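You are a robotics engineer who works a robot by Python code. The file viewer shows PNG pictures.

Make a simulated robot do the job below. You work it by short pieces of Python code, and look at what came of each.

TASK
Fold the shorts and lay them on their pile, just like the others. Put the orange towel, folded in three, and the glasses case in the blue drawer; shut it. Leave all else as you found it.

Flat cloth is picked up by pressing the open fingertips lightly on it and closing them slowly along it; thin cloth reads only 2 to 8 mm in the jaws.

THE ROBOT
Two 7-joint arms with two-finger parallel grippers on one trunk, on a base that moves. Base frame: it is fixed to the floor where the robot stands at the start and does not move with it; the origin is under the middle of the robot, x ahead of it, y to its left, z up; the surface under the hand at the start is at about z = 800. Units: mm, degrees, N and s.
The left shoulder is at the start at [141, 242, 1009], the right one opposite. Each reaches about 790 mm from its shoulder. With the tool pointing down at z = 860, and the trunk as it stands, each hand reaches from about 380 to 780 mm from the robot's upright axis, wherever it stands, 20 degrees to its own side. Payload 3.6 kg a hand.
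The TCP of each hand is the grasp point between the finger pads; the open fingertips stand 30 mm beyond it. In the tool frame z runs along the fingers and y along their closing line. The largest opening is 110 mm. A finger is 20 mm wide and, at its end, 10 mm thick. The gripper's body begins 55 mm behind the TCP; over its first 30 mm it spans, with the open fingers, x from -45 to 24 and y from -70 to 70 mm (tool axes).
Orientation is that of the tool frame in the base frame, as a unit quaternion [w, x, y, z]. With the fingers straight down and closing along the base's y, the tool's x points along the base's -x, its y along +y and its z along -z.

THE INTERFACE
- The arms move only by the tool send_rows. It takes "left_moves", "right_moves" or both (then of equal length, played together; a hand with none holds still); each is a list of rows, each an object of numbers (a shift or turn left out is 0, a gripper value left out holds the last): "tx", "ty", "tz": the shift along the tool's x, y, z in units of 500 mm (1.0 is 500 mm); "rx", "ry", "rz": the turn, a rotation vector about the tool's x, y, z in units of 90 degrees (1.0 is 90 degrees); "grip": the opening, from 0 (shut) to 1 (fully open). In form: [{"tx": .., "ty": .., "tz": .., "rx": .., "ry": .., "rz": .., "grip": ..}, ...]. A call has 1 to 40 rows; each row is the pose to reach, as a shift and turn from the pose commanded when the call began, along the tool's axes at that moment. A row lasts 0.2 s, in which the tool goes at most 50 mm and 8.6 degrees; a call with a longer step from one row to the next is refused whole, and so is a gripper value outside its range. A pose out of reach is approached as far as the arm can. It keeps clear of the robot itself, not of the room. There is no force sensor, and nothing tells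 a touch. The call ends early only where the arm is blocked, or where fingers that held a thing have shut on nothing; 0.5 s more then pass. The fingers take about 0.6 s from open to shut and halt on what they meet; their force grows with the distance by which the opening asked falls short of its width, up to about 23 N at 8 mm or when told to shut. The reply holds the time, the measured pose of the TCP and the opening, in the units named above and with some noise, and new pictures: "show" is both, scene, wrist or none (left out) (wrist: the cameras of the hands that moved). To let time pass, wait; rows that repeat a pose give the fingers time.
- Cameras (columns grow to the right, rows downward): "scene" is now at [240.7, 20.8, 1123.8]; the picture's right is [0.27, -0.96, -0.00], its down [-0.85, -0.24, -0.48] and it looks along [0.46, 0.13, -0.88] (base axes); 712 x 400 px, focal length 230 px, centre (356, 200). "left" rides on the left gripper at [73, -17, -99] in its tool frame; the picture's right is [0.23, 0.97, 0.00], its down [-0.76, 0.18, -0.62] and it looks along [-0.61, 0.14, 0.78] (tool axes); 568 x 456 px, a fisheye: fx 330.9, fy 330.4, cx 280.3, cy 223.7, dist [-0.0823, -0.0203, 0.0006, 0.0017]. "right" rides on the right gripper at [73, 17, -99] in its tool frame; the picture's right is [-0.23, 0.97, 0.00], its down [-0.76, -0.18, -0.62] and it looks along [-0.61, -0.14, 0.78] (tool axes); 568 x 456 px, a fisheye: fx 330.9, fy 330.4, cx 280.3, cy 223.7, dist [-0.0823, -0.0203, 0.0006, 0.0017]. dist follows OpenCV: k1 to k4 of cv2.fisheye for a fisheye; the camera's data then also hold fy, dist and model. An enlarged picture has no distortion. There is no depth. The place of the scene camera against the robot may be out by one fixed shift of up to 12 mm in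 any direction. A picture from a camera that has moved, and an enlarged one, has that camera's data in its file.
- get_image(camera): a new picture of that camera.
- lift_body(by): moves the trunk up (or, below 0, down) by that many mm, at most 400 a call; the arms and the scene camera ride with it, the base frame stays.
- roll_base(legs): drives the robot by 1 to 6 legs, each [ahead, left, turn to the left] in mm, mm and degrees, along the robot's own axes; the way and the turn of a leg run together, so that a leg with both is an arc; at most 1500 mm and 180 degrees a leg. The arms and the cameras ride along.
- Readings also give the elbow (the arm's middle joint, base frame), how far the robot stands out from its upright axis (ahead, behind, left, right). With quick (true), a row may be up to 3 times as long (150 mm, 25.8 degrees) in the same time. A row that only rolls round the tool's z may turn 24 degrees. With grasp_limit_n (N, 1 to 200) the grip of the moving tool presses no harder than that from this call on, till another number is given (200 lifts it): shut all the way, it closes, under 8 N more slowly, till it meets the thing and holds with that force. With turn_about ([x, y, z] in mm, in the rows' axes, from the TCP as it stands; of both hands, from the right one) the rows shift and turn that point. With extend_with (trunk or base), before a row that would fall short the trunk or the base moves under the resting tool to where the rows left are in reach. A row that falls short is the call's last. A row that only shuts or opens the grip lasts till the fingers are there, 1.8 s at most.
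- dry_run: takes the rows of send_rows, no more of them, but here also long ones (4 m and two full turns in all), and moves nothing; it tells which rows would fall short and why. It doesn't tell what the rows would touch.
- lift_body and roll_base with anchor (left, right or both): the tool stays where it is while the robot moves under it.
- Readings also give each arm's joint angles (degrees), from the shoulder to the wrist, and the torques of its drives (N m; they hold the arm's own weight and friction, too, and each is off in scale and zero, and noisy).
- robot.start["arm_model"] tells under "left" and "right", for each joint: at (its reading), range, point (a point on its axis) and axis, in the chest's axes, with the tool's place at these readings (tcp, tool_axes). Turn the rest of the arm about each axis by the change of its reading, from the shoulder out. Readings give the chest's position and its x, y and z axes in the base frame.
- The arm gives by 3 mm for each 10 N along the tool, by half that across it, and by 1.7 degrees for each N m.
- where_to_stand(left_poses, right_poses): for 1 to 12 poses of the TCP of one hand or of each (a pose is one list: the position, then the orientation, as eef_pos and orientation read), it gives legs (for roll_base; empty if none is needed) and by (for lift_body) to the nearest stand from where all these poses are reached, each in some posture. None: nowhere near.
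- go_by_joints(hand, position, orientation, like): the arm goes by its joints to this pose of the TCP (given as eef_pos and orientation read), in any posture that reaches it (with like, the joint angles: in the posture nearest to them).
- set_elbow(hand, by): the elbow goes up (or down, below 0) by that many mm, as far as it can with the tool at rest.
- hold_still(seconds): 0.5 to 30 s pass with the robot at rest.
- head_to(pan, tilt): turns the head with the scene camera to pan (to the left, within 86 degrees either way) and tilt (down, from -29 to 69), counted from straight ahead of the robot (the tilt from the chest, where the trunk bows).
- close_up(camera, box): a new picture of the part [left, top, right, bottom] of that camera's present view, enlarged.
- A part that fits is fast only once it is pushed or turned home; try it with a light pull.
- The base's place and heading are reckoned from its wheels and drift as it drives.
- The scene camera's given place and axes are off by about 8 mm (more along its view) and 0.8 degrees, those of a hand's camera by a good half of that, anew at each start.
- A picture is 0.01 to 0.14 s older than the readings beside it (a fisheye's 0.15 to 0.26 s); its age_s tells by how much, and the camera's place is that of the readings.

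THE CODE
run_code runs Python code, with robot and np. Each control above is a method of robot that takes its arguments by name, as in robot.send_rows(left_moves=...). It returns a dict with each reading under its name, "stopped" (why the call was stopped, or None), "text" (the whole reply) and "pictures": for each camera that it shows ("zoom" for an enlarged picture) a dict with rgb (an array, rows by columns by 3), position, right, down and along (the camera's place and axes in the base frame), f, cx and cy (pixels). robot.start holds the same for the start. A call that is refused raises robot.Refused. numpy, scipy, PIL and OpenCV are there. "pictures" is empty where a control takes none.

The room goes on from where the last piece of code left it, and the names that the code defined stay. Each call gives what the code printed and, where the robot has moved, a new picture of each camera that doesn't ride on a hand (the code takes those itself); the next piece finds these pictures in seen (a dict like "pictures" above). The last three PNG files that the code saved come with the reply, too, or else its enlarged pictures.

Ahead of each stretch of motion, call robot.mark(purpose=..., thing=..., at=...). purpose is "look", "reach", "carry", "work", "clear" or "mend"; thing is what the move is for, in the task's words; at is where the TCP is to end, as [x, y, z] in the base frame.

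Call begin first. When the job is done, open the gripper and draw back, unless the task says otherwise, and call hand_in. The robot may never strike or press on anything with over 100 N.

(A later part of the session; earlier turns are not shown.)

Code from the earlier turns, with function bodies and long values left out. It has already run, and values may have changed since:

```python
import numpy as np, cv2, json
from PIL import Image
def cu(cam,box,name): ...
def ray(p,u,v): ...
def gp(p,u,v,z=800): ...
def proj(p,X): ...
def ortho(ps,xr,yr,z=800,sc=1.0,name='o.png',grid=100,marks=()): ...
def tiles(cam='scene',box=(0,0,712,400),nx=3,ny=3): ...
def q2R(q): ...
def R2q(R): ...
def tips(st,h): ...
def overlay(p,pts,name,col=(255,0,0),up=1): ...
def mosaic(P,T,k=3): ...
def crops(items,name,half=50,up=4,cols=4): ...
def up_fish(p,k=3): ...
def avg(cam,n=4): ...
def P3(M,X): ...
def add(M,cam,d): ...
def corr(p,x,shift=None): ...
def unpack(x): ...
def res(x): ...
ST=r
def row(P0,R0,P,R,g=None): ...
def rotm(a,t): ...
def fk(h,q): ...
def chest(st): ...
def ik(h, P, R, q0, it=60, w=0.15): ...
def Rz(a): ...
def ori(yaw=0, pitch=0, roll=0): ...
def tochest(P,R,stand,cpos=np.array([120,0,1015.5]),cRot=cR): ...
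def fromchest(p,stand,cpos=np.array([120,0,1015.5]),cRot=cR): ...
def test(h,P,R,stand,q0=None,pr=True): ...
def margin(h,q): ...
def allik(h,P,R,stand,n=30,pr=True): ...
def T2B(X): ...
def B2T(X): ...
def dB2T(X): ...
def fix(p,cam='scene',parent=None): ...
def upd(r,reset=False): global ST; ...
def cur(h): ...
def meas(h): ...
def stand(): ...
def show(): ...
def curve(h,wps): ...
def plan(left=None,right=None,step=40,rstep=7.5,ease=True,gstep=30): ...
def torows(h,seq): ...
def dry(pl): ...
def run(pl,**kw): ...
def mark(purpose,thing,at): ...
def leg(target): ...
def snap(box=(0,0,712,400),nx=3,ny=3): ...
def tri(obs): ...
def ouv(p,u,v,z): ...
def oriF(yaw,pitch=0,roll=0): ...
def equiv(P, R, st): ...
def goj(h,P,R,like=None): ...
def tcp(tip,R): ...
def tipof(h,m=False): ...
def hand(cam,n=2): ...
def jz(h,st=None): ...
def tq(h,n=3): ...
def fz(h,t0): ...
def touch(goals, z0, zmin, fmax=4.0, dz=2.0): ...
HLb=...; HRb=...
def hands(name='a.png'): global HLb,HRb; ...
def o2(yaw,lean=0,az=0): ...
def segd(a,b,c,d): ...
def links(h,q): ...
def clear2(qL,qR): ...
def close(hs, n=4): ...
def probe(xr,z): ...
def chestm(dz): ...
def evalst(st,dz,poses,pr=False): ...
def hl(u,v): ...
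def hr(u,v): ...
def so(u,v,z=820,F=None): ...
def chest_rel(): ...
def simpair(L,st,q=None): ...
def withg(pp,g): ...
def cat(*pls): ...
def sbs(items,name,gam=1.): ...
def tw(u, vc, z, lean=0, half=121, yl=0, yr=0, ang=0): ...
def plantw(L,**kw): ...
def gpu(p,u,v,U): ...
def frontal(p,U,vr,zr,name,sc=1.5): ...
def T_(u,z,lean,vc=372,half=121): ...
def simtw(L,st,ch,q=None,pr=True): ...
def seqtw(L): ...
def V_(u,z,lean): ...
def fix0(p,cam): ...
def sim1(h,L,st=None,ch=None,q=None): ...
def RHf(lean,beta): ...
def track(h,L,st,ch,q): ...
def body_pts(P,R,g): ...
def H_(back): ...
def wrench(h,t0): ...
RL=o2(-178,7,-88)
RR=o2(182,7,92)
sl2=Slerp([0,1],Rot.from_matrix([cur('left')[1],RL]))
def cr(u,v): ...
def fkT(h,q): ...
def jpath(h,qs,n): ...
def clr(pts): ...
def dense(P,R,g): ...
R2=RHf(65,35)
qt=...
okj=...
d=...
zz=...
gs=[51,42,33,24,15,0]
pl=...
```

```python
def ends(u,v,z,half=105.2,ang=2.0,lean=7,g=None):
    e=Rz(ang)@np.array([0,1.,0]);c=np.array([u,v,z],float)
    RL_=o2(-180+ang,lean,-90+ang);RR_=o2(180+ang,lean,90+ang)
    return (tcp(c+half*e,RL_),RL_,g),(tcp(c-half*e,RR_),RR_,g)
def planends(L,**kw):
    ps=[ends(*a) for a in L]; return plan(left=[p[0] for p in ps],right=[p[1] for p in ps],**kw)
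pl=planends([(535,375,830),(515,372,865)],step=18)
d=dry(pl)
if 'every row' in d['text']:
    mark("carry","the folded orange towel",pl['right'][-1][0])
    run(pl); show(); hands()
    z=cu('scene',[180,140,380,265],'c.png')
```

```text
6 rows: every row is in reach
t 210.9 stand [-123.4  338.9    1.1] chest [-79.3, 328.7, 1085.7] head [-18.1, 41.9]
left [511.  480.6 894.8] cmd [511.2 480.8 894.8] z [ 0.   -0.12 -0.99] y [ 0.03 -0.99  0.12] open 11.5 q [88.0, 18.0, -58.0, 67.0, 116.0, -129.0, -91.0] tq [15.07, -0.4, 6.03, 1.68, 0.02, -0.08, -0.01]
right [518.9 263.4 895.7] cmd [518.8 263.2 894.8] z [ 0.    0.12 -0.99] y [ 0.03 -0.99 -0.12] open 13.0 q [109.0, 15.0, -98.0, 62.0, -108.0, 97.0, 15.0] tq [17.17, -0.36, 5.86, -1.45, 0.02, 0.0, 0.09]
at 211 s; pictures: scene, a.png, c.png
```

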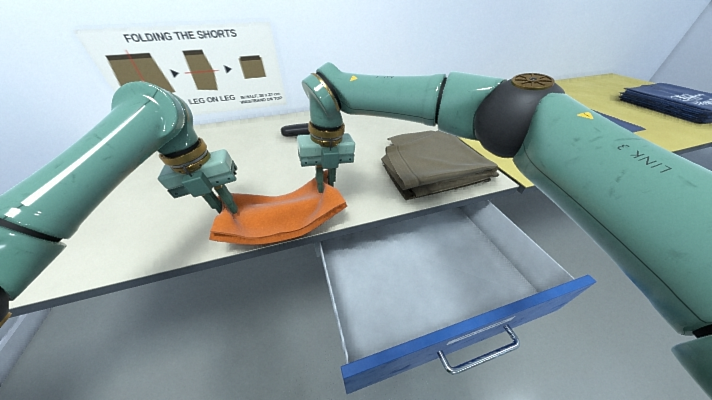

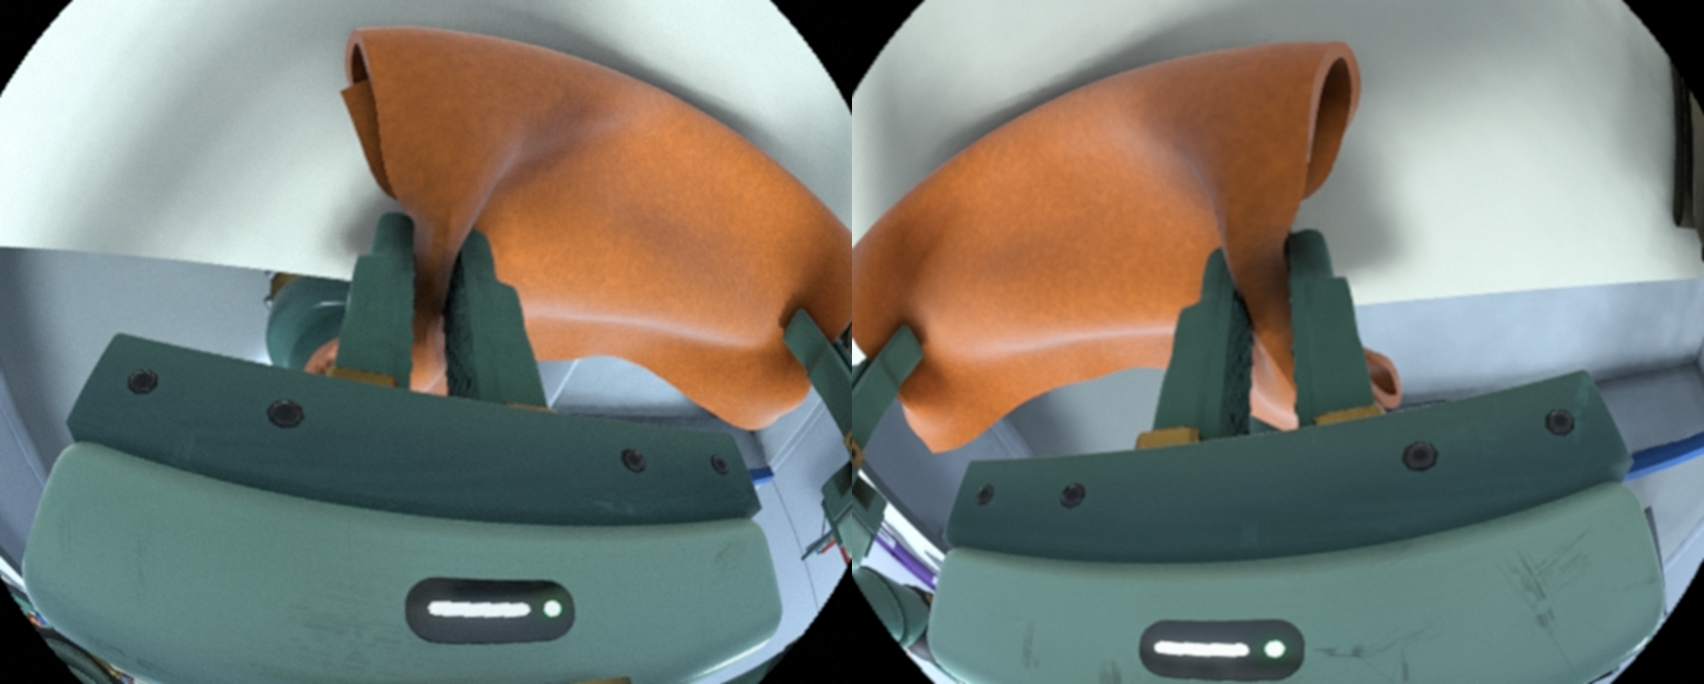

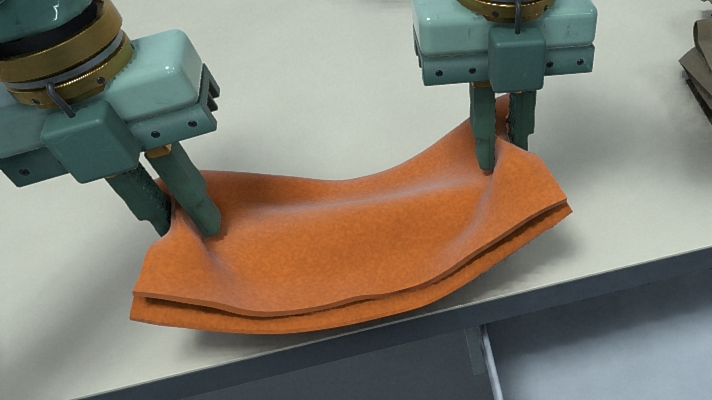

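```python
pl=planends([(430,345,872,107,1.5,6),(320,290,860,108,.9,5)],step=32)
d=dry(pl)
if 'every row' in d['text']:
    mark("carry","the folded orange towel, to the blue drawer",[320,25,890])
    run(pl)
    upd(robot.roll_base(legs=[leg((-125,175,0.9))]),True)
    upd(robot.head_to(pan=-12,tilt=58)); show()
    Ma=snap();Fa=fix(Ma)
    ortho(Fa,(100,560),(-320,400),z=745,name='b.png',sc=1.6,grid=50)
    print(tipof('left'),tipof('right'));hands()
```

```text
8 rows: every row is in reach
t 216.7 stand [-124.9  169.9    0.7] chest [-58.0, 162.7, 1085.4] head [-12.1, 58.0]
left [315.7 232.5 889.8] cmd [315.6 232.2 889.8] z [ 0.   -0.09 -1.  ] y [ 0.01 -1.    0.09] open 11.5 q [89.0, 26.0, -73.0, 115.0, 125.0, -124.0, -50.0] tq [11.32, -0.17, 6.99, 0.68, -0.03, -0.16, 0.0]
right [318.5  12.2 890.1] cmd [318.4  11.8 890.1] z [ 0.    0.09 -1.  ] y [ 0.01 -1.   -0.09] open 13.0 q [111.0, 47.0, -98.0, 124.0, -116.0, 96.0, 47.0] tq [12.13, -0.64, 6.22, -1.22, -0.08, 0.04, 0.01]
[315.63 229.53 859.92] [318.55  14.39 860.22]
at 217 s; pictures: scene, b.png, a.png
```

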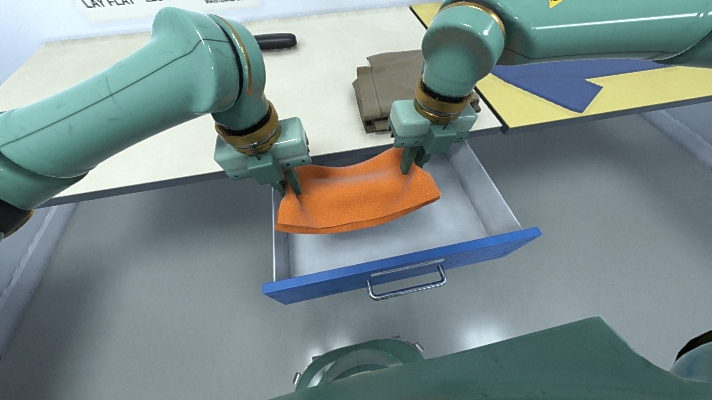

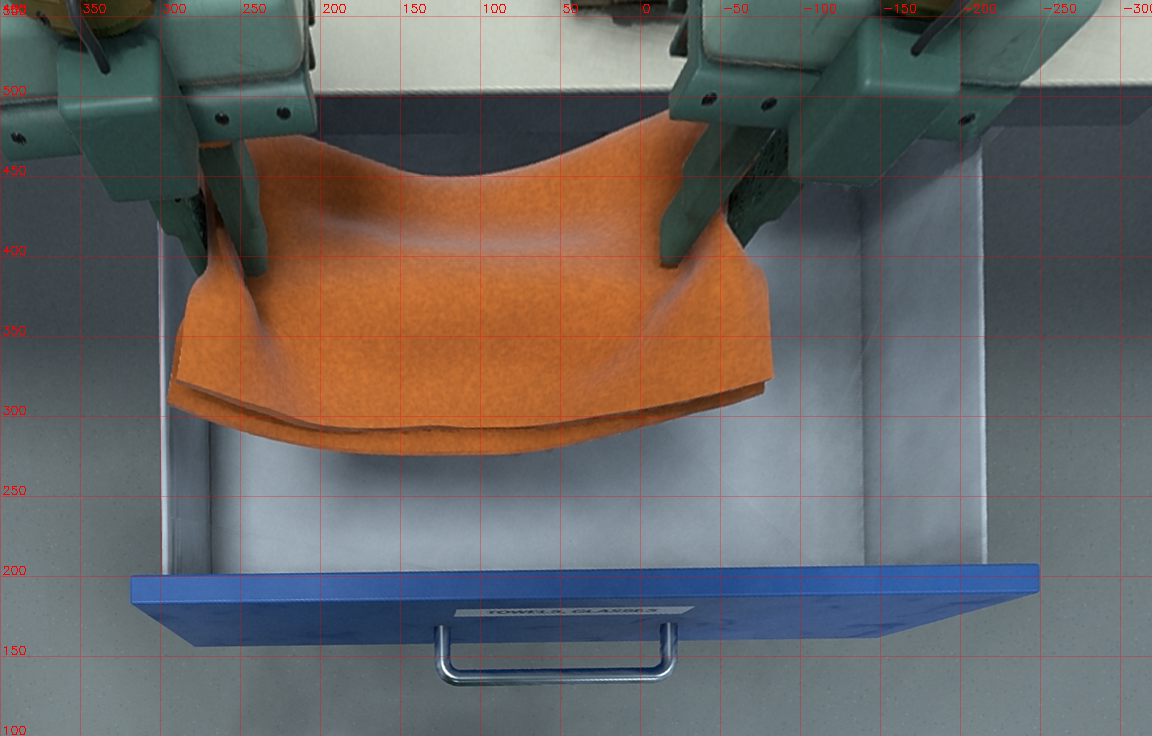

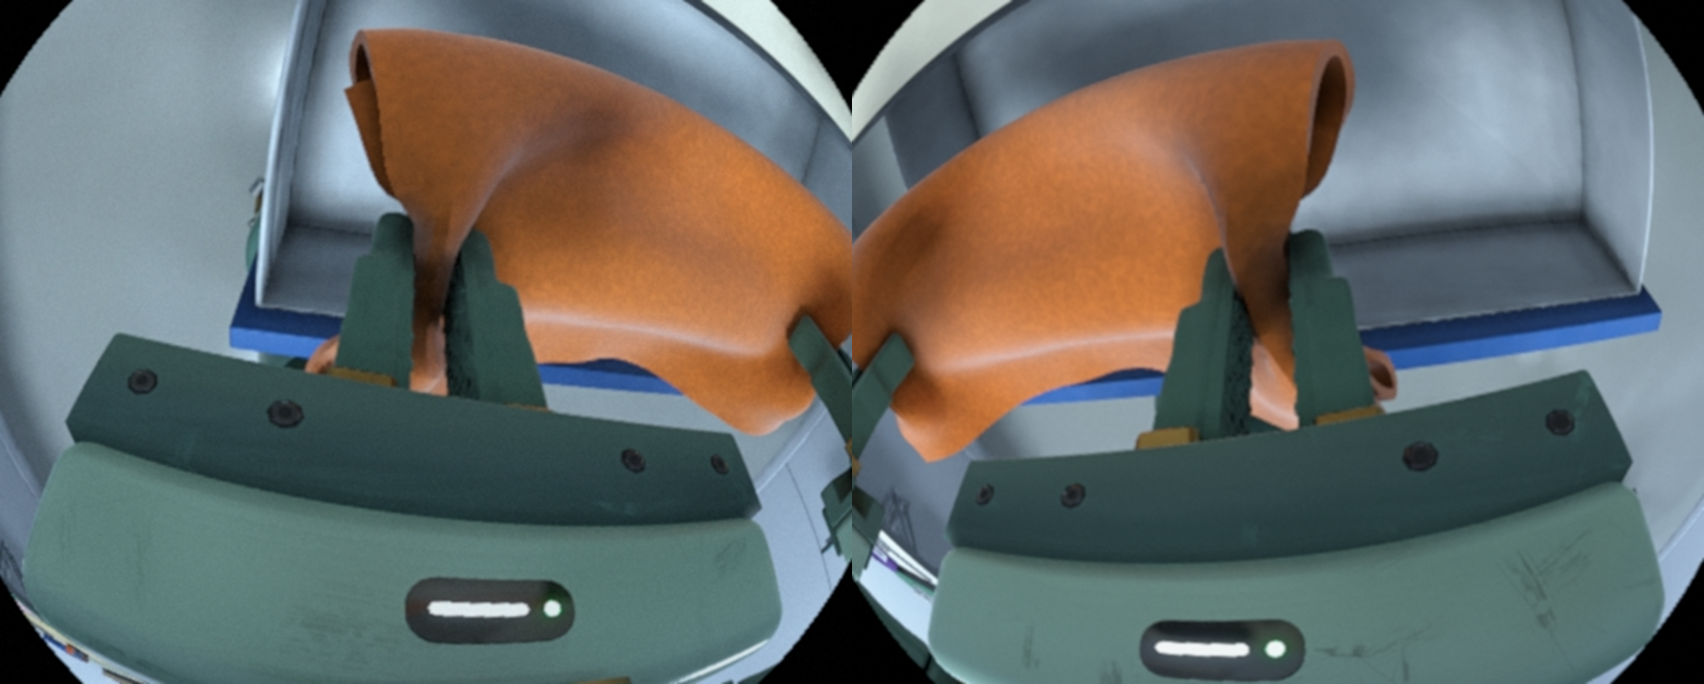

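```python
cz=Fa['position'][2]; zf=cz-(cz-745)*510/407; print('floor',zf,Fa['position'])
pl=planends([(317,90,815,107,.8,4),(316,74,740,106,.8,4),(316,73,690,106,.8,4),(316,73,652,106,.8,4)],step=28)
for h in pl: print(h,np.vstack([body_pts(P,R,13) for P,R,g in pl[h][4:]]).min(0).round(),np.vstack([body_pts(P,R,13) for P,R,g in pl[h][4:]]).max(0).round())
d=dry(pl)
if 'every row' in d['text']:
    mark("carry","the folded orange towel, into the blue drawer",pl['right'][-1][0])
    run(pl); show(); hands()
    z=cu('scene',[260,140,540,300],'c.png')
```

```text
floor 631.8142434694889 [  74.57  157.89 1192.25]
left [263. 111. 651.] [415. 269. 905.]
right [ 267. -122.  651.] [418.  36. 905.]
9 rows: every row is in reach
t 219.1 stand [-124.9  169.9    0.7] chest [-58.1, 162.7, 1085.3] head [-12.1, 58.1]
left [314.6 181.  682.5] cmd [314.5 181.1 681.9] z [ 0.   -0.07 -1.  ] y [ 0.01 -1.    0.07] open 11.5 q [62.0, 14.0, -77.0, 95.0, 85.0, -109.0, -71.0] tq [10.31, -1.81, 5.37, 2.58, 0.03, -0.16, 0.03]
right [317.8 -34.2 681.6] cmd [317.5 -35.1 681.9] z [ 0.    0.08 -1.  ] y [ 0.01 -1.   -0.08] open 13.0 q [87.0, 48.0, -109.0, 111.0, -133.0, 72.0, 49.0] tq [12.32, 1.73, 5.76, 1.5, 0.04, 0.06, 0.08]
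at 219 s; pictures: scene, a.png, c.png
```

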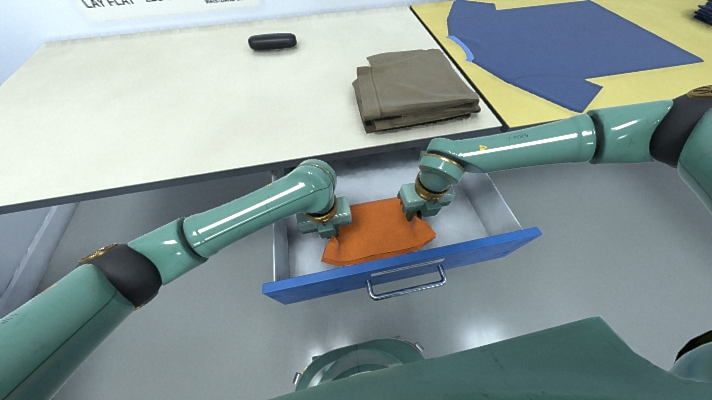

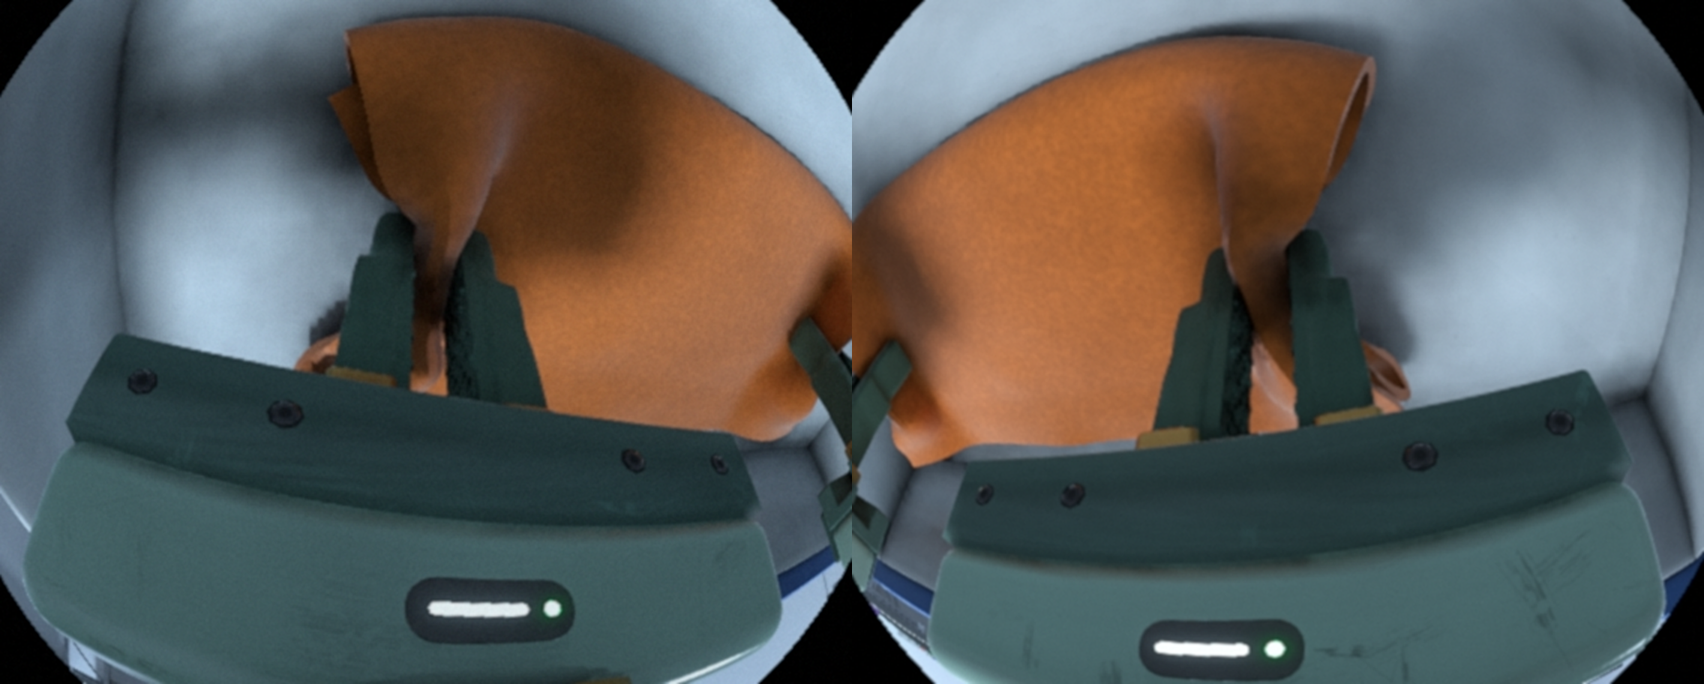

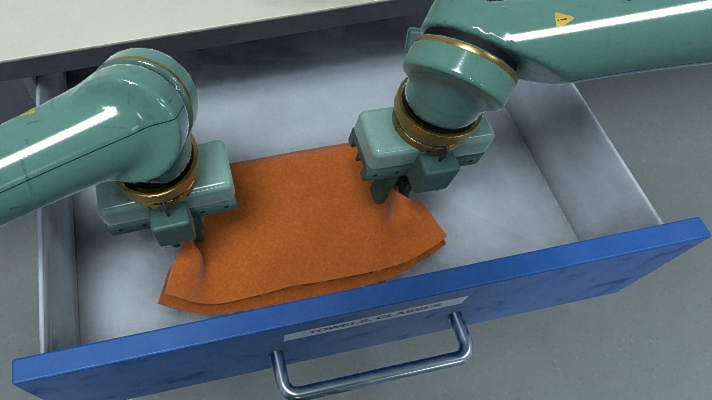

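```python
def seqends(L):
    ps=[ends(*a) for a in L]; return {'left':[p[0] for p in ps],'right':[p[1] for p in ps]}
p1=seqends([(316,73,645,106,.8,3,0),(316,73,644,111,.8,2,26),(316,73,644,119,.8,1,42),(316,73,645,127,.8,0,58),(316,73,648,129,.8,0,62),(316,73,662,129,.8,0,62),(316,73,690,127,.8,0,62),(316,73,720,125,.8,0,62)])
d=dry(p1)
if 'every row' in d['text']:
    mark("clear","the folded orange towel",p1['right'][-1][0])
    run(p1); show(); hands()
    z=cu('scene',[260,140,540,300],'c.png')
    kw=dict(z=644,sc=2.2,grid=25)
    sbs([(HLb,(200,440),(60,300),kw),(HRb,(200,440),(-220,90),kw)],'b.png')
```

```text
8 rows: every row is in reach
t 221.3 stand [-124.9  169.9    0.7] chest [-57.8, 162.6, 1085.1] head [-12.1, 58.1]
left [313.9 198.  750.2] cmd [314.3 198.  750. ] z [-0. -0. -1.] y [ 0.01 -1.    0.  ] open 62.3 q [71.0, 16.0, -78.0, 103.0, 100.0, -122.0, -58.0] tq [11.03, -1.64, 6.15, 2.07, 0.06, -0.15, 0.05]
right [318.3 -51.7 750.2] cmd [317.7 -52.  750. ] z [ 0.  0. -1.] y [ 0.02 -1.    0.  ] open 61.6 q [97.0, 52.0, -109.0, 118.0, -131.0, 84.0, 46.0] tq [11.84, -0.08, 6.15, 0.71, 0.02, 0.08, -0.01]
at 221 s; pictures: scene, a.png, c.png, b.png
```

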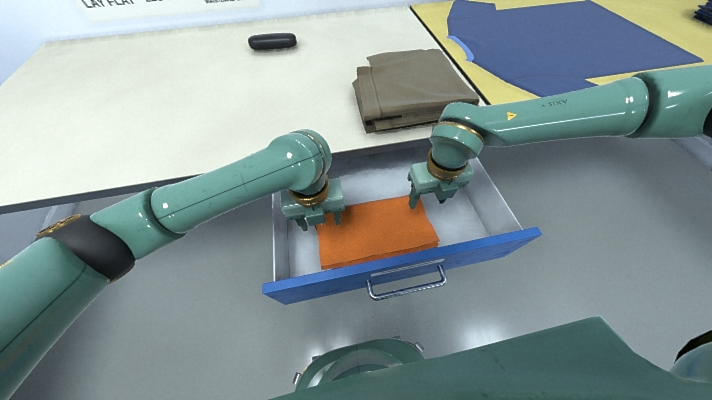

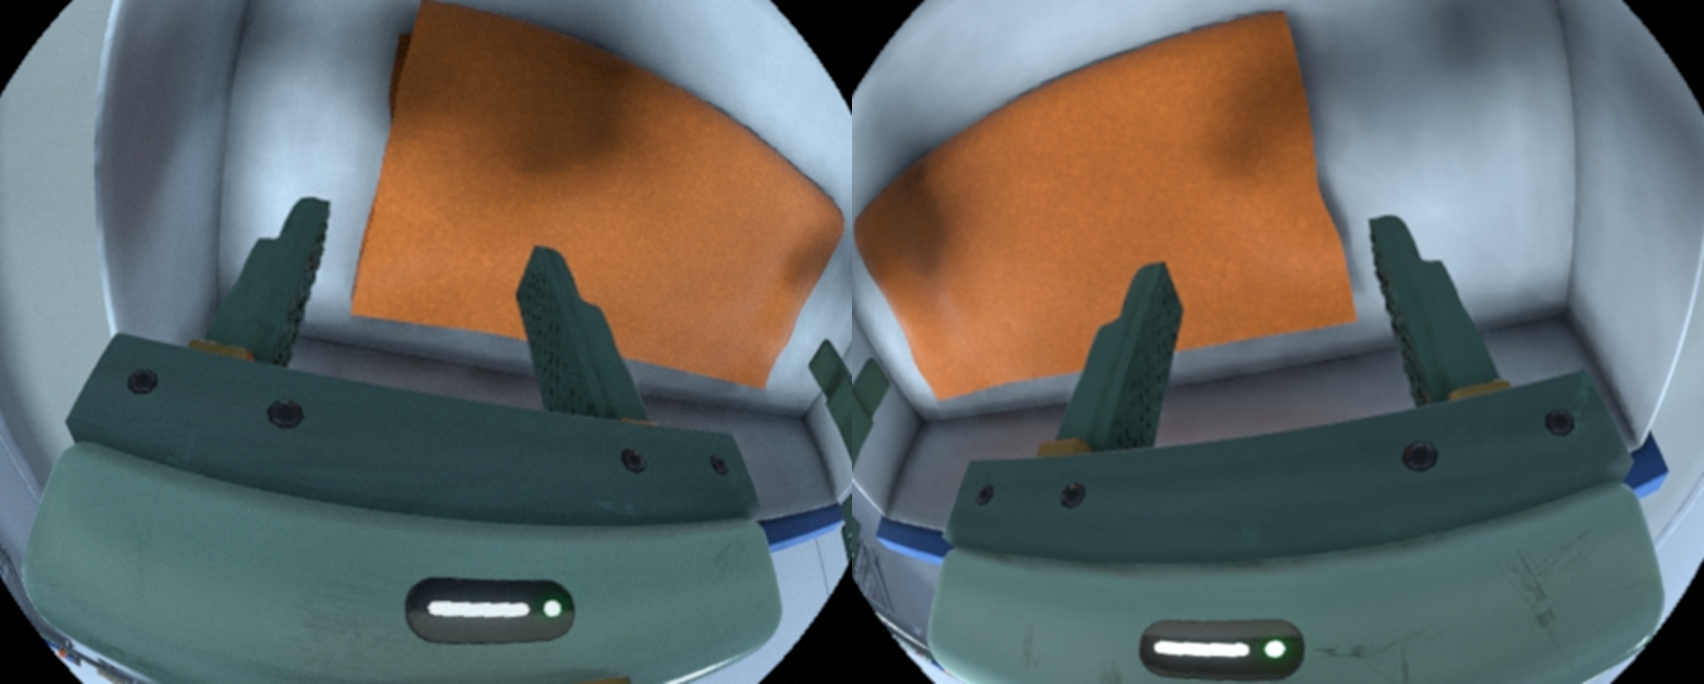

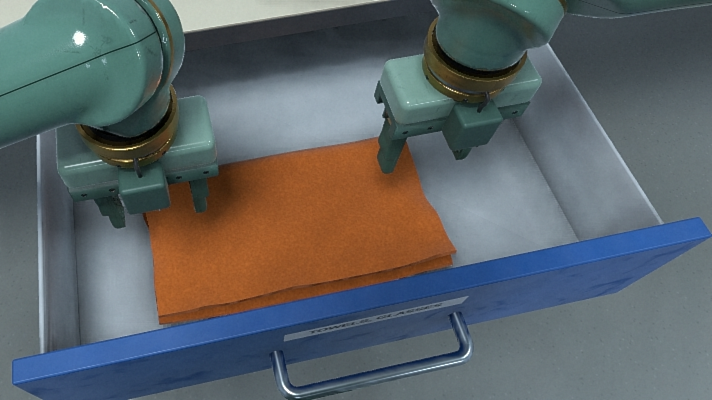

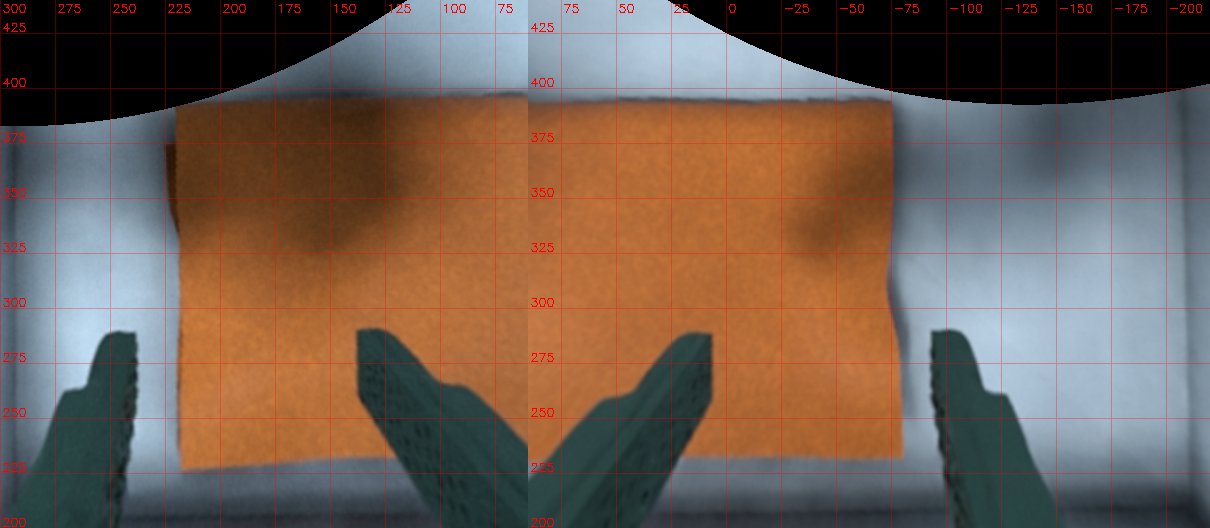

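```python
Rr=o2(100,4,0)
pl=plan(left=[([315,205,850],o2(-172),70),([320,290,935],o2(-150),70)],right=[([320,-55,850],o2(172),75),([430,-150,942],Rr,95)],step=42,rstep=8)
d=dry(pl)
H_st=(178,560,30)
sim1('right',[(tcp([982,278,900],o2(86,8,0)),o2(86,8,0)),(tcp([982,278,806],o2(86,8,0)),o2(86,8,0))],st=H_st,q=[110,20,-95,60,-110,100,70])
if 'every row' in d['text']:
    mark("reach","the glasses case",[820,555,942])
    run(pl)
    l1=leg((-95,500,12))
    # second leg, from where the first ends
    d2=Rz(-12)@np.array([H_st[0]+95,H_st[1]-500,0]);a=np.radians(H_st[2]-12)
    V=np.array([[np.sin(a),-(1-np.cos(a))],[1-np.cos(a),np.sin(a)]])/a;d2=np.linalg.solve(V,d2[:2])
    l2=[float(d2[0]),float(d2[1]),float(np.degrees(a))];print(l1,l2)
    upd(robot.roll_base(legs=[l1,l2]),True)
    upd(robot.head_to(pan=-45,tilt=40)); show()
    Mb=snap();Fb=fix(Mb)
    ortho(Fb,(100,1250),(-350,750),z=799,name='b.png',sc=1,grid=50)
    hands()
```

```text
13 rows: every row is in reach
[978. 278. 930.] [ 115.   66. -100.   49. -120.  102.   75.] 0 0 elb [ 664.  245. 1103.] wr [ 951.  278. 1118.]
[978. 278. 836.] [  99.   66.  -94.   48. -113.   88.   81.] 0 0 elb [ 666.  247. 1063.] wr [ 951.  278. 1024.]
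[66.31383861795787, 325.2899048550463, 11.300000000000002] [277.5093377288906, -41.9920972973131, 18.0]
t 232.2 stand [185.7 566.8  29.9] chest [175.5, 644.9, 1085.5] head [-44.9, 39.9]
left [518.2 890.  935.1] cmd [517.9 890.2 935.3] z [ 0. -0. -1.] y [ 0.86 -0.52  0.  ] open 69.5 q [102.0, 34.0, -79.0, 117.0, 136.0, -124.0, -25.0] tq [11.12, -0.26, 7.06, -0.3, -0.01, -0.08, 0.03]
right [827.3 558.  941.8] cmd [827.1 558.1 942.1] z [ 0.06  0.04 -1.  ] y [-0.77 -0.63 -0.07] open 94.3 q [115.0, 58.0, -94.0, 98.0, -122.0, 110.0, 86.0] tq [13.13, -2.05, 7.06, -1.09, -0.07, -0.09, 0.08]
at 232 s; pictures: scene, b.png, a.png
```

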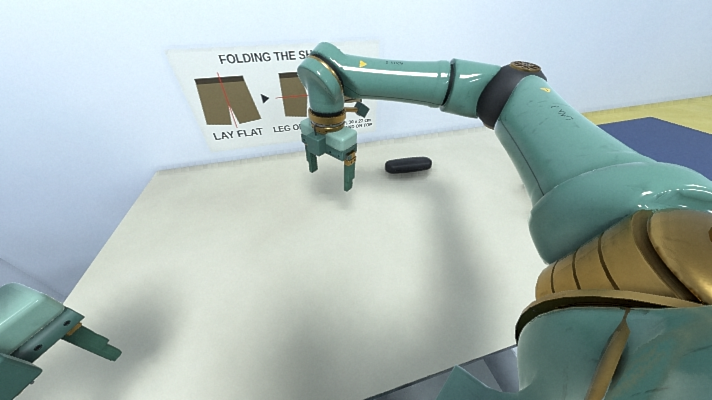

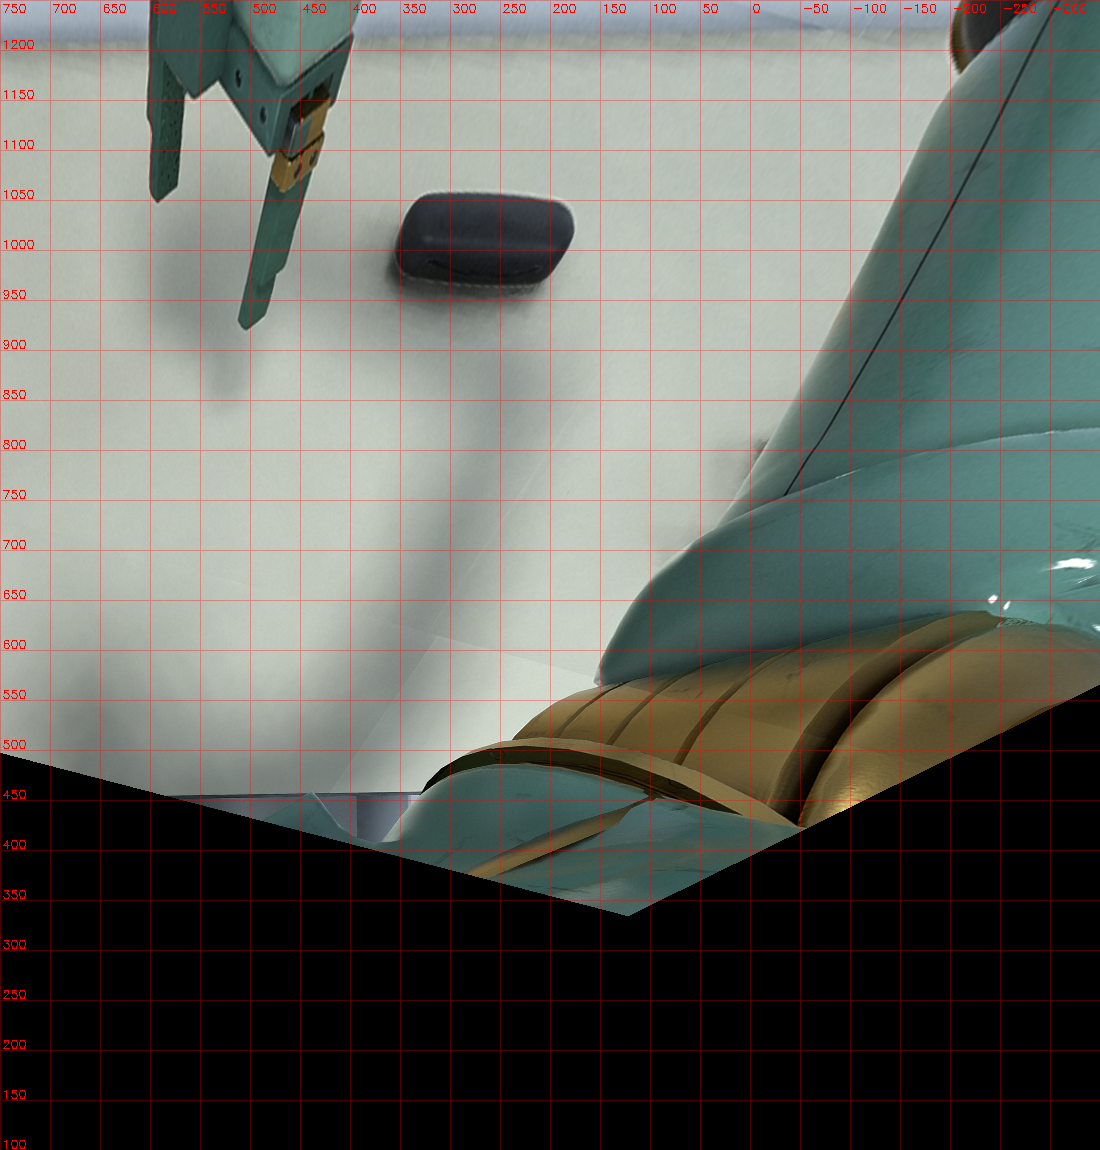

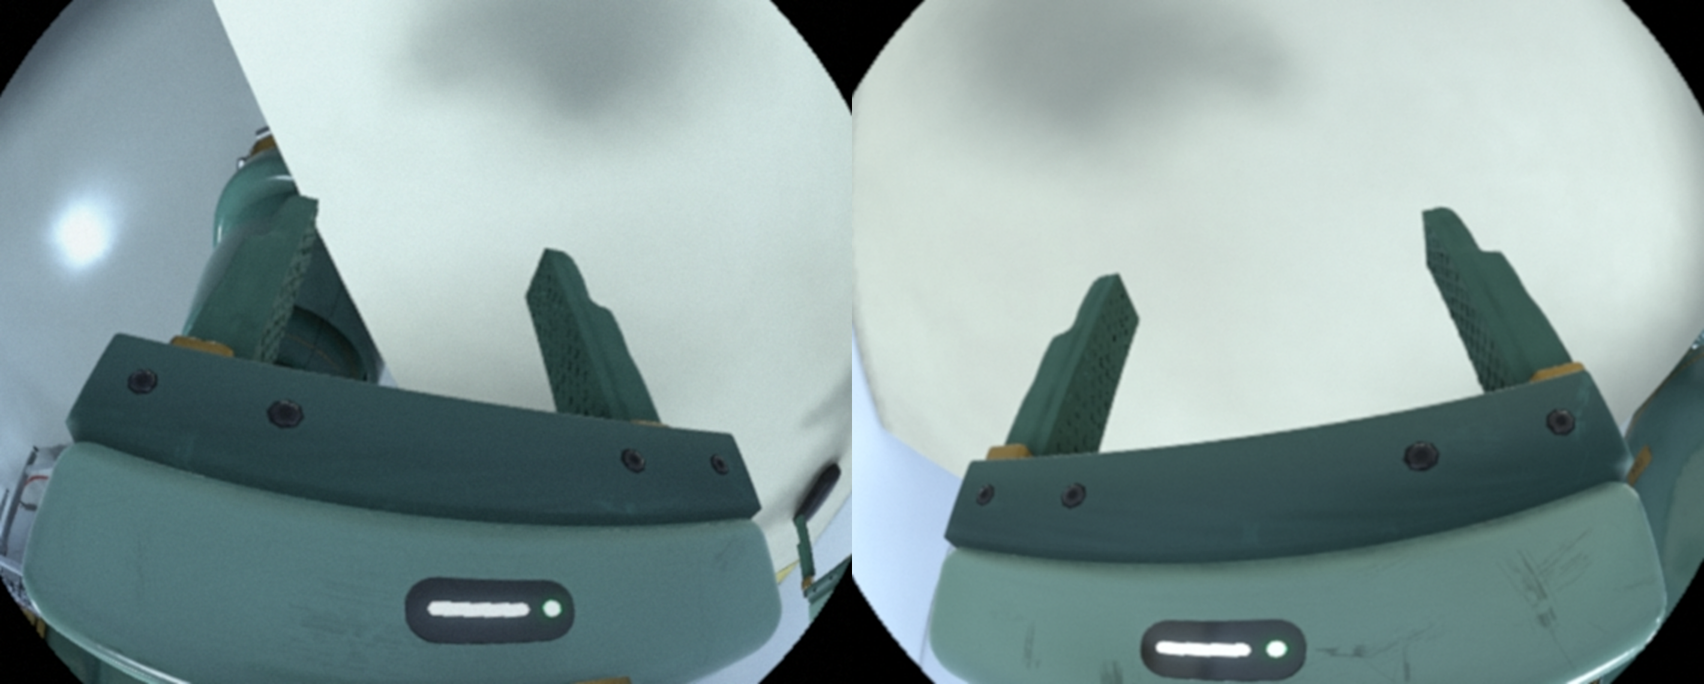

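```python
RC=o2(86,6,-4)
pl=plan(right=[([930,370,935],o2(102,5,10),100),(tcp([982,280,868],RC),RC,100)],step=40,rstep=8)
d=dry({'right':pl['right']+[(tcp([986,280,804],RC),RC,100)]})
if 'every row' in d['text']:
    mark("reach","the glasses case",tcp([985,280,805],RC))
    run(pl); show(); HRb=hand('right')
    Mb=snap();Fb=fix(Mb)
    kw=dict(z=818,sc=3,grid=25)
    sbs([(Fb,(900,1080),(170,390),kw),(HRb,(900,1080),(170,390),kw)],'b.png',gam=.7)
    Image.fromarray(HRb['rgb']).save('a.png');print(HRb['position'],Fb['position'])
```

```text
11 rows: every row is in reach
t 234.5 stand [185.7 566.8  29.9] chest [175.6, 644.8, 1085.5] head [-44.9, 39.9]
left [518.2 889.9 935.2] cmd [517.9 890.2 935.3] z [ 0.  0. -1.] y [ 0.86 -0.52  0.  ] open 69.5 q [102.0, 34.0, -79.0, 118.0, 136.0, -124.0, -25.0] tq [11.14, -0.52, 7.01, -0.46, -0.01, -0.1, 0.01]
right [979.1 279.3 898.1] cmd [978.9 280.2 897.8] z [ 0.1  -0.01 -0.99] y [-0.99  0.07 -0.1 ] open 100.4 q [107.0, 67.0, -92.0, 49.0, -122.0, 102.0, 74.0] tq [11.15, -1.88, 5.02, -0.88, -0.1, -0.19, 0.02]
[944.94 205.47 994.59] [ 391.59  607.65 1219.2 ]
at 235 s; pictures: scene, b.png, a.png
```

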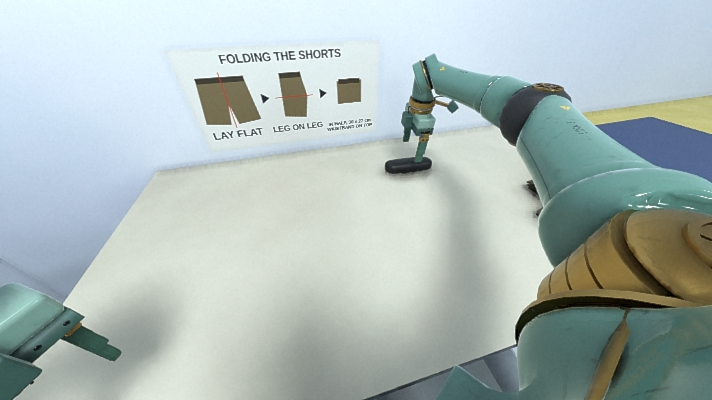

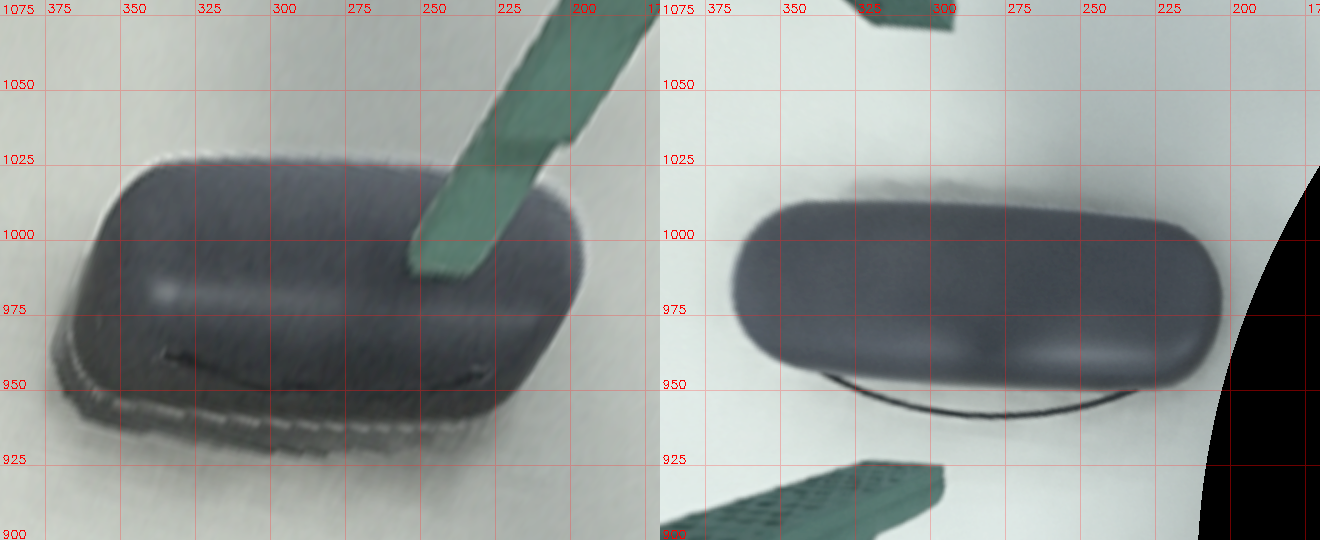

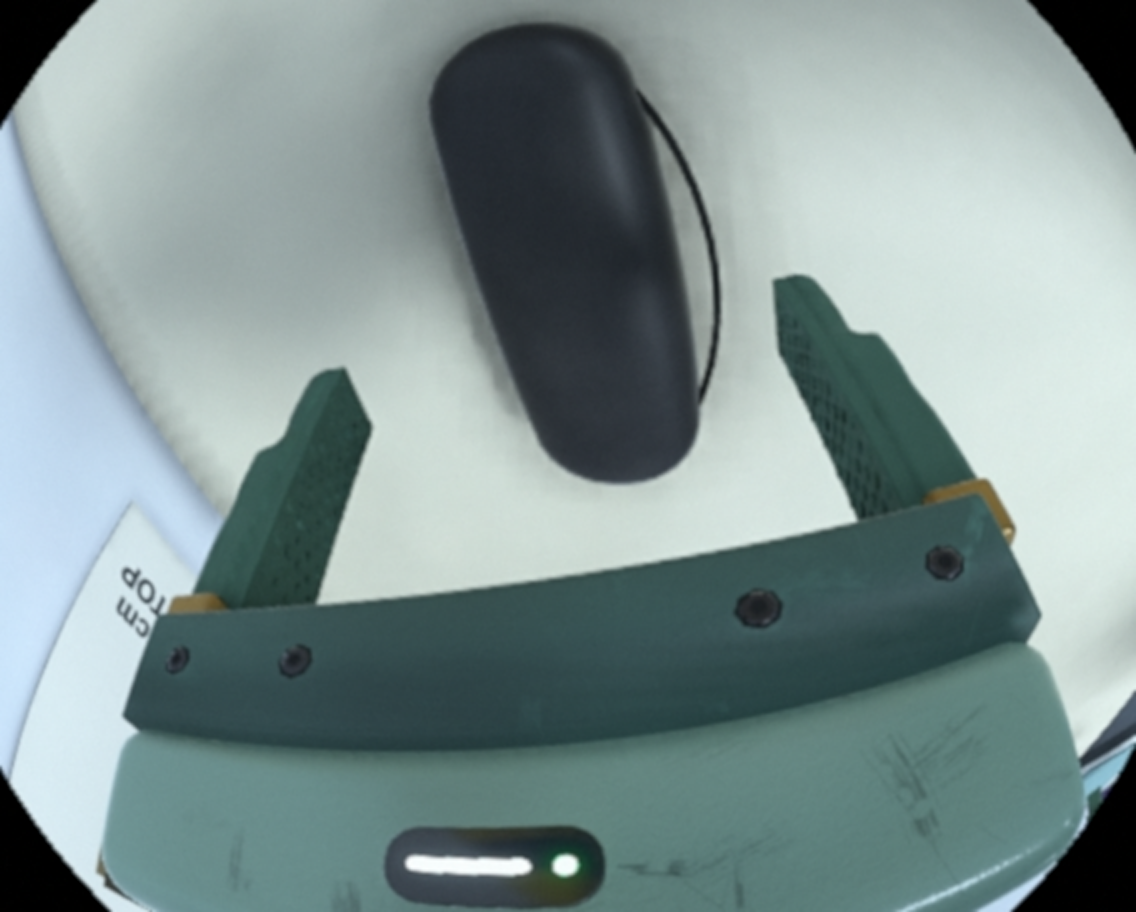

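```python
show()
hands()
```

```text
t 234.5 stand [185.7 566.8  29.9] chest [175.6, 644.8, 1085.5] head [-44.9, 39.9]
left [518.2 889.9 935.2] cmd [517.9 890.2 935.3] z [ 0.  0. -1.] y [ 0.86 -0.52  0.  ] open 69.5 q [102.0, 34.0, -79.0, 118.0, 136.0, -124.0, -25.0] tq [11.14, -0.52, 7.01, -0.46, -0.01, -0.1, 0.01]
right [979.1 279.3 898.1] cmd [978.9 280.2 897.8] z [ 0.1  -0.01 -0.99] y [-0.99  0.07 -0.1 ] open 100.4 q [107.0, 67.0, -92.0, 49.0, -122.0, 102.0, 74.0] tq [11.15, -1.88, 5.02, -0.88, -0.1, -0.19, 0.02]
at 235 s; pictures: a.png
```

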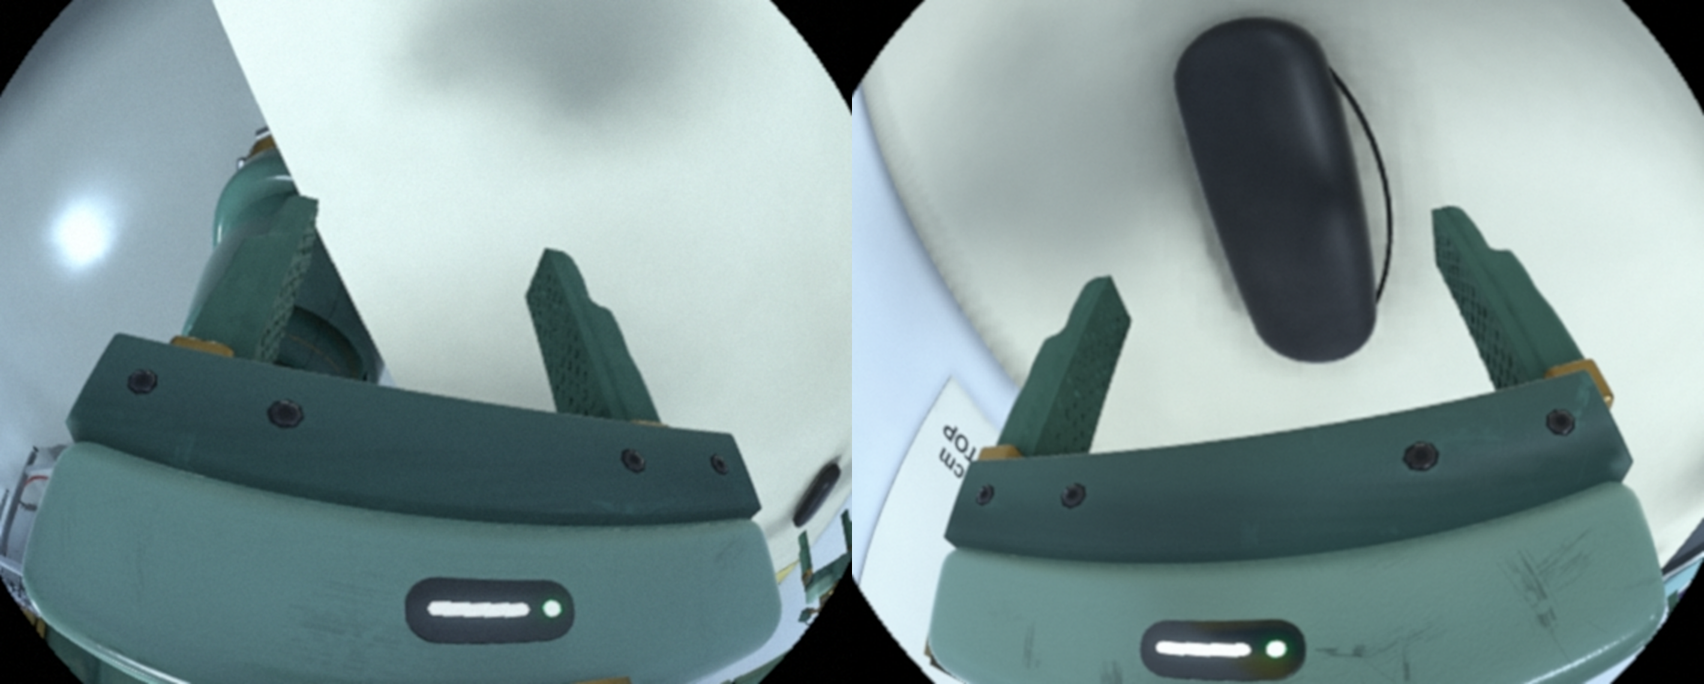

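```python
M=snap(); F=fix(M)
Image.fromarray(M['rgb']).resize((1424,800)).save('s.png')
sbs([(HRb,(880,1100),(150,420),dict(z=816,sc=3,grid=50)),(F,(880,1100),(150,420),dict(z=816,sc=3,grid=50))],'b.png')
print(RC, tipof('right'), tipof('right',True))
d=dry(plan(right=[(tcp((982,282,809),RC),RC,100)]))
```

```text
[[-0.07 -0.99  0.1 ]
 [-1.    0.07 -0.01]
 [-0.   -0.1  -0.99]] [982. 280. 868.] [982.12 279.13 868.26]
2 rows: every row is in reach
at 235 s; pictures: scene, s.png, b.png
```

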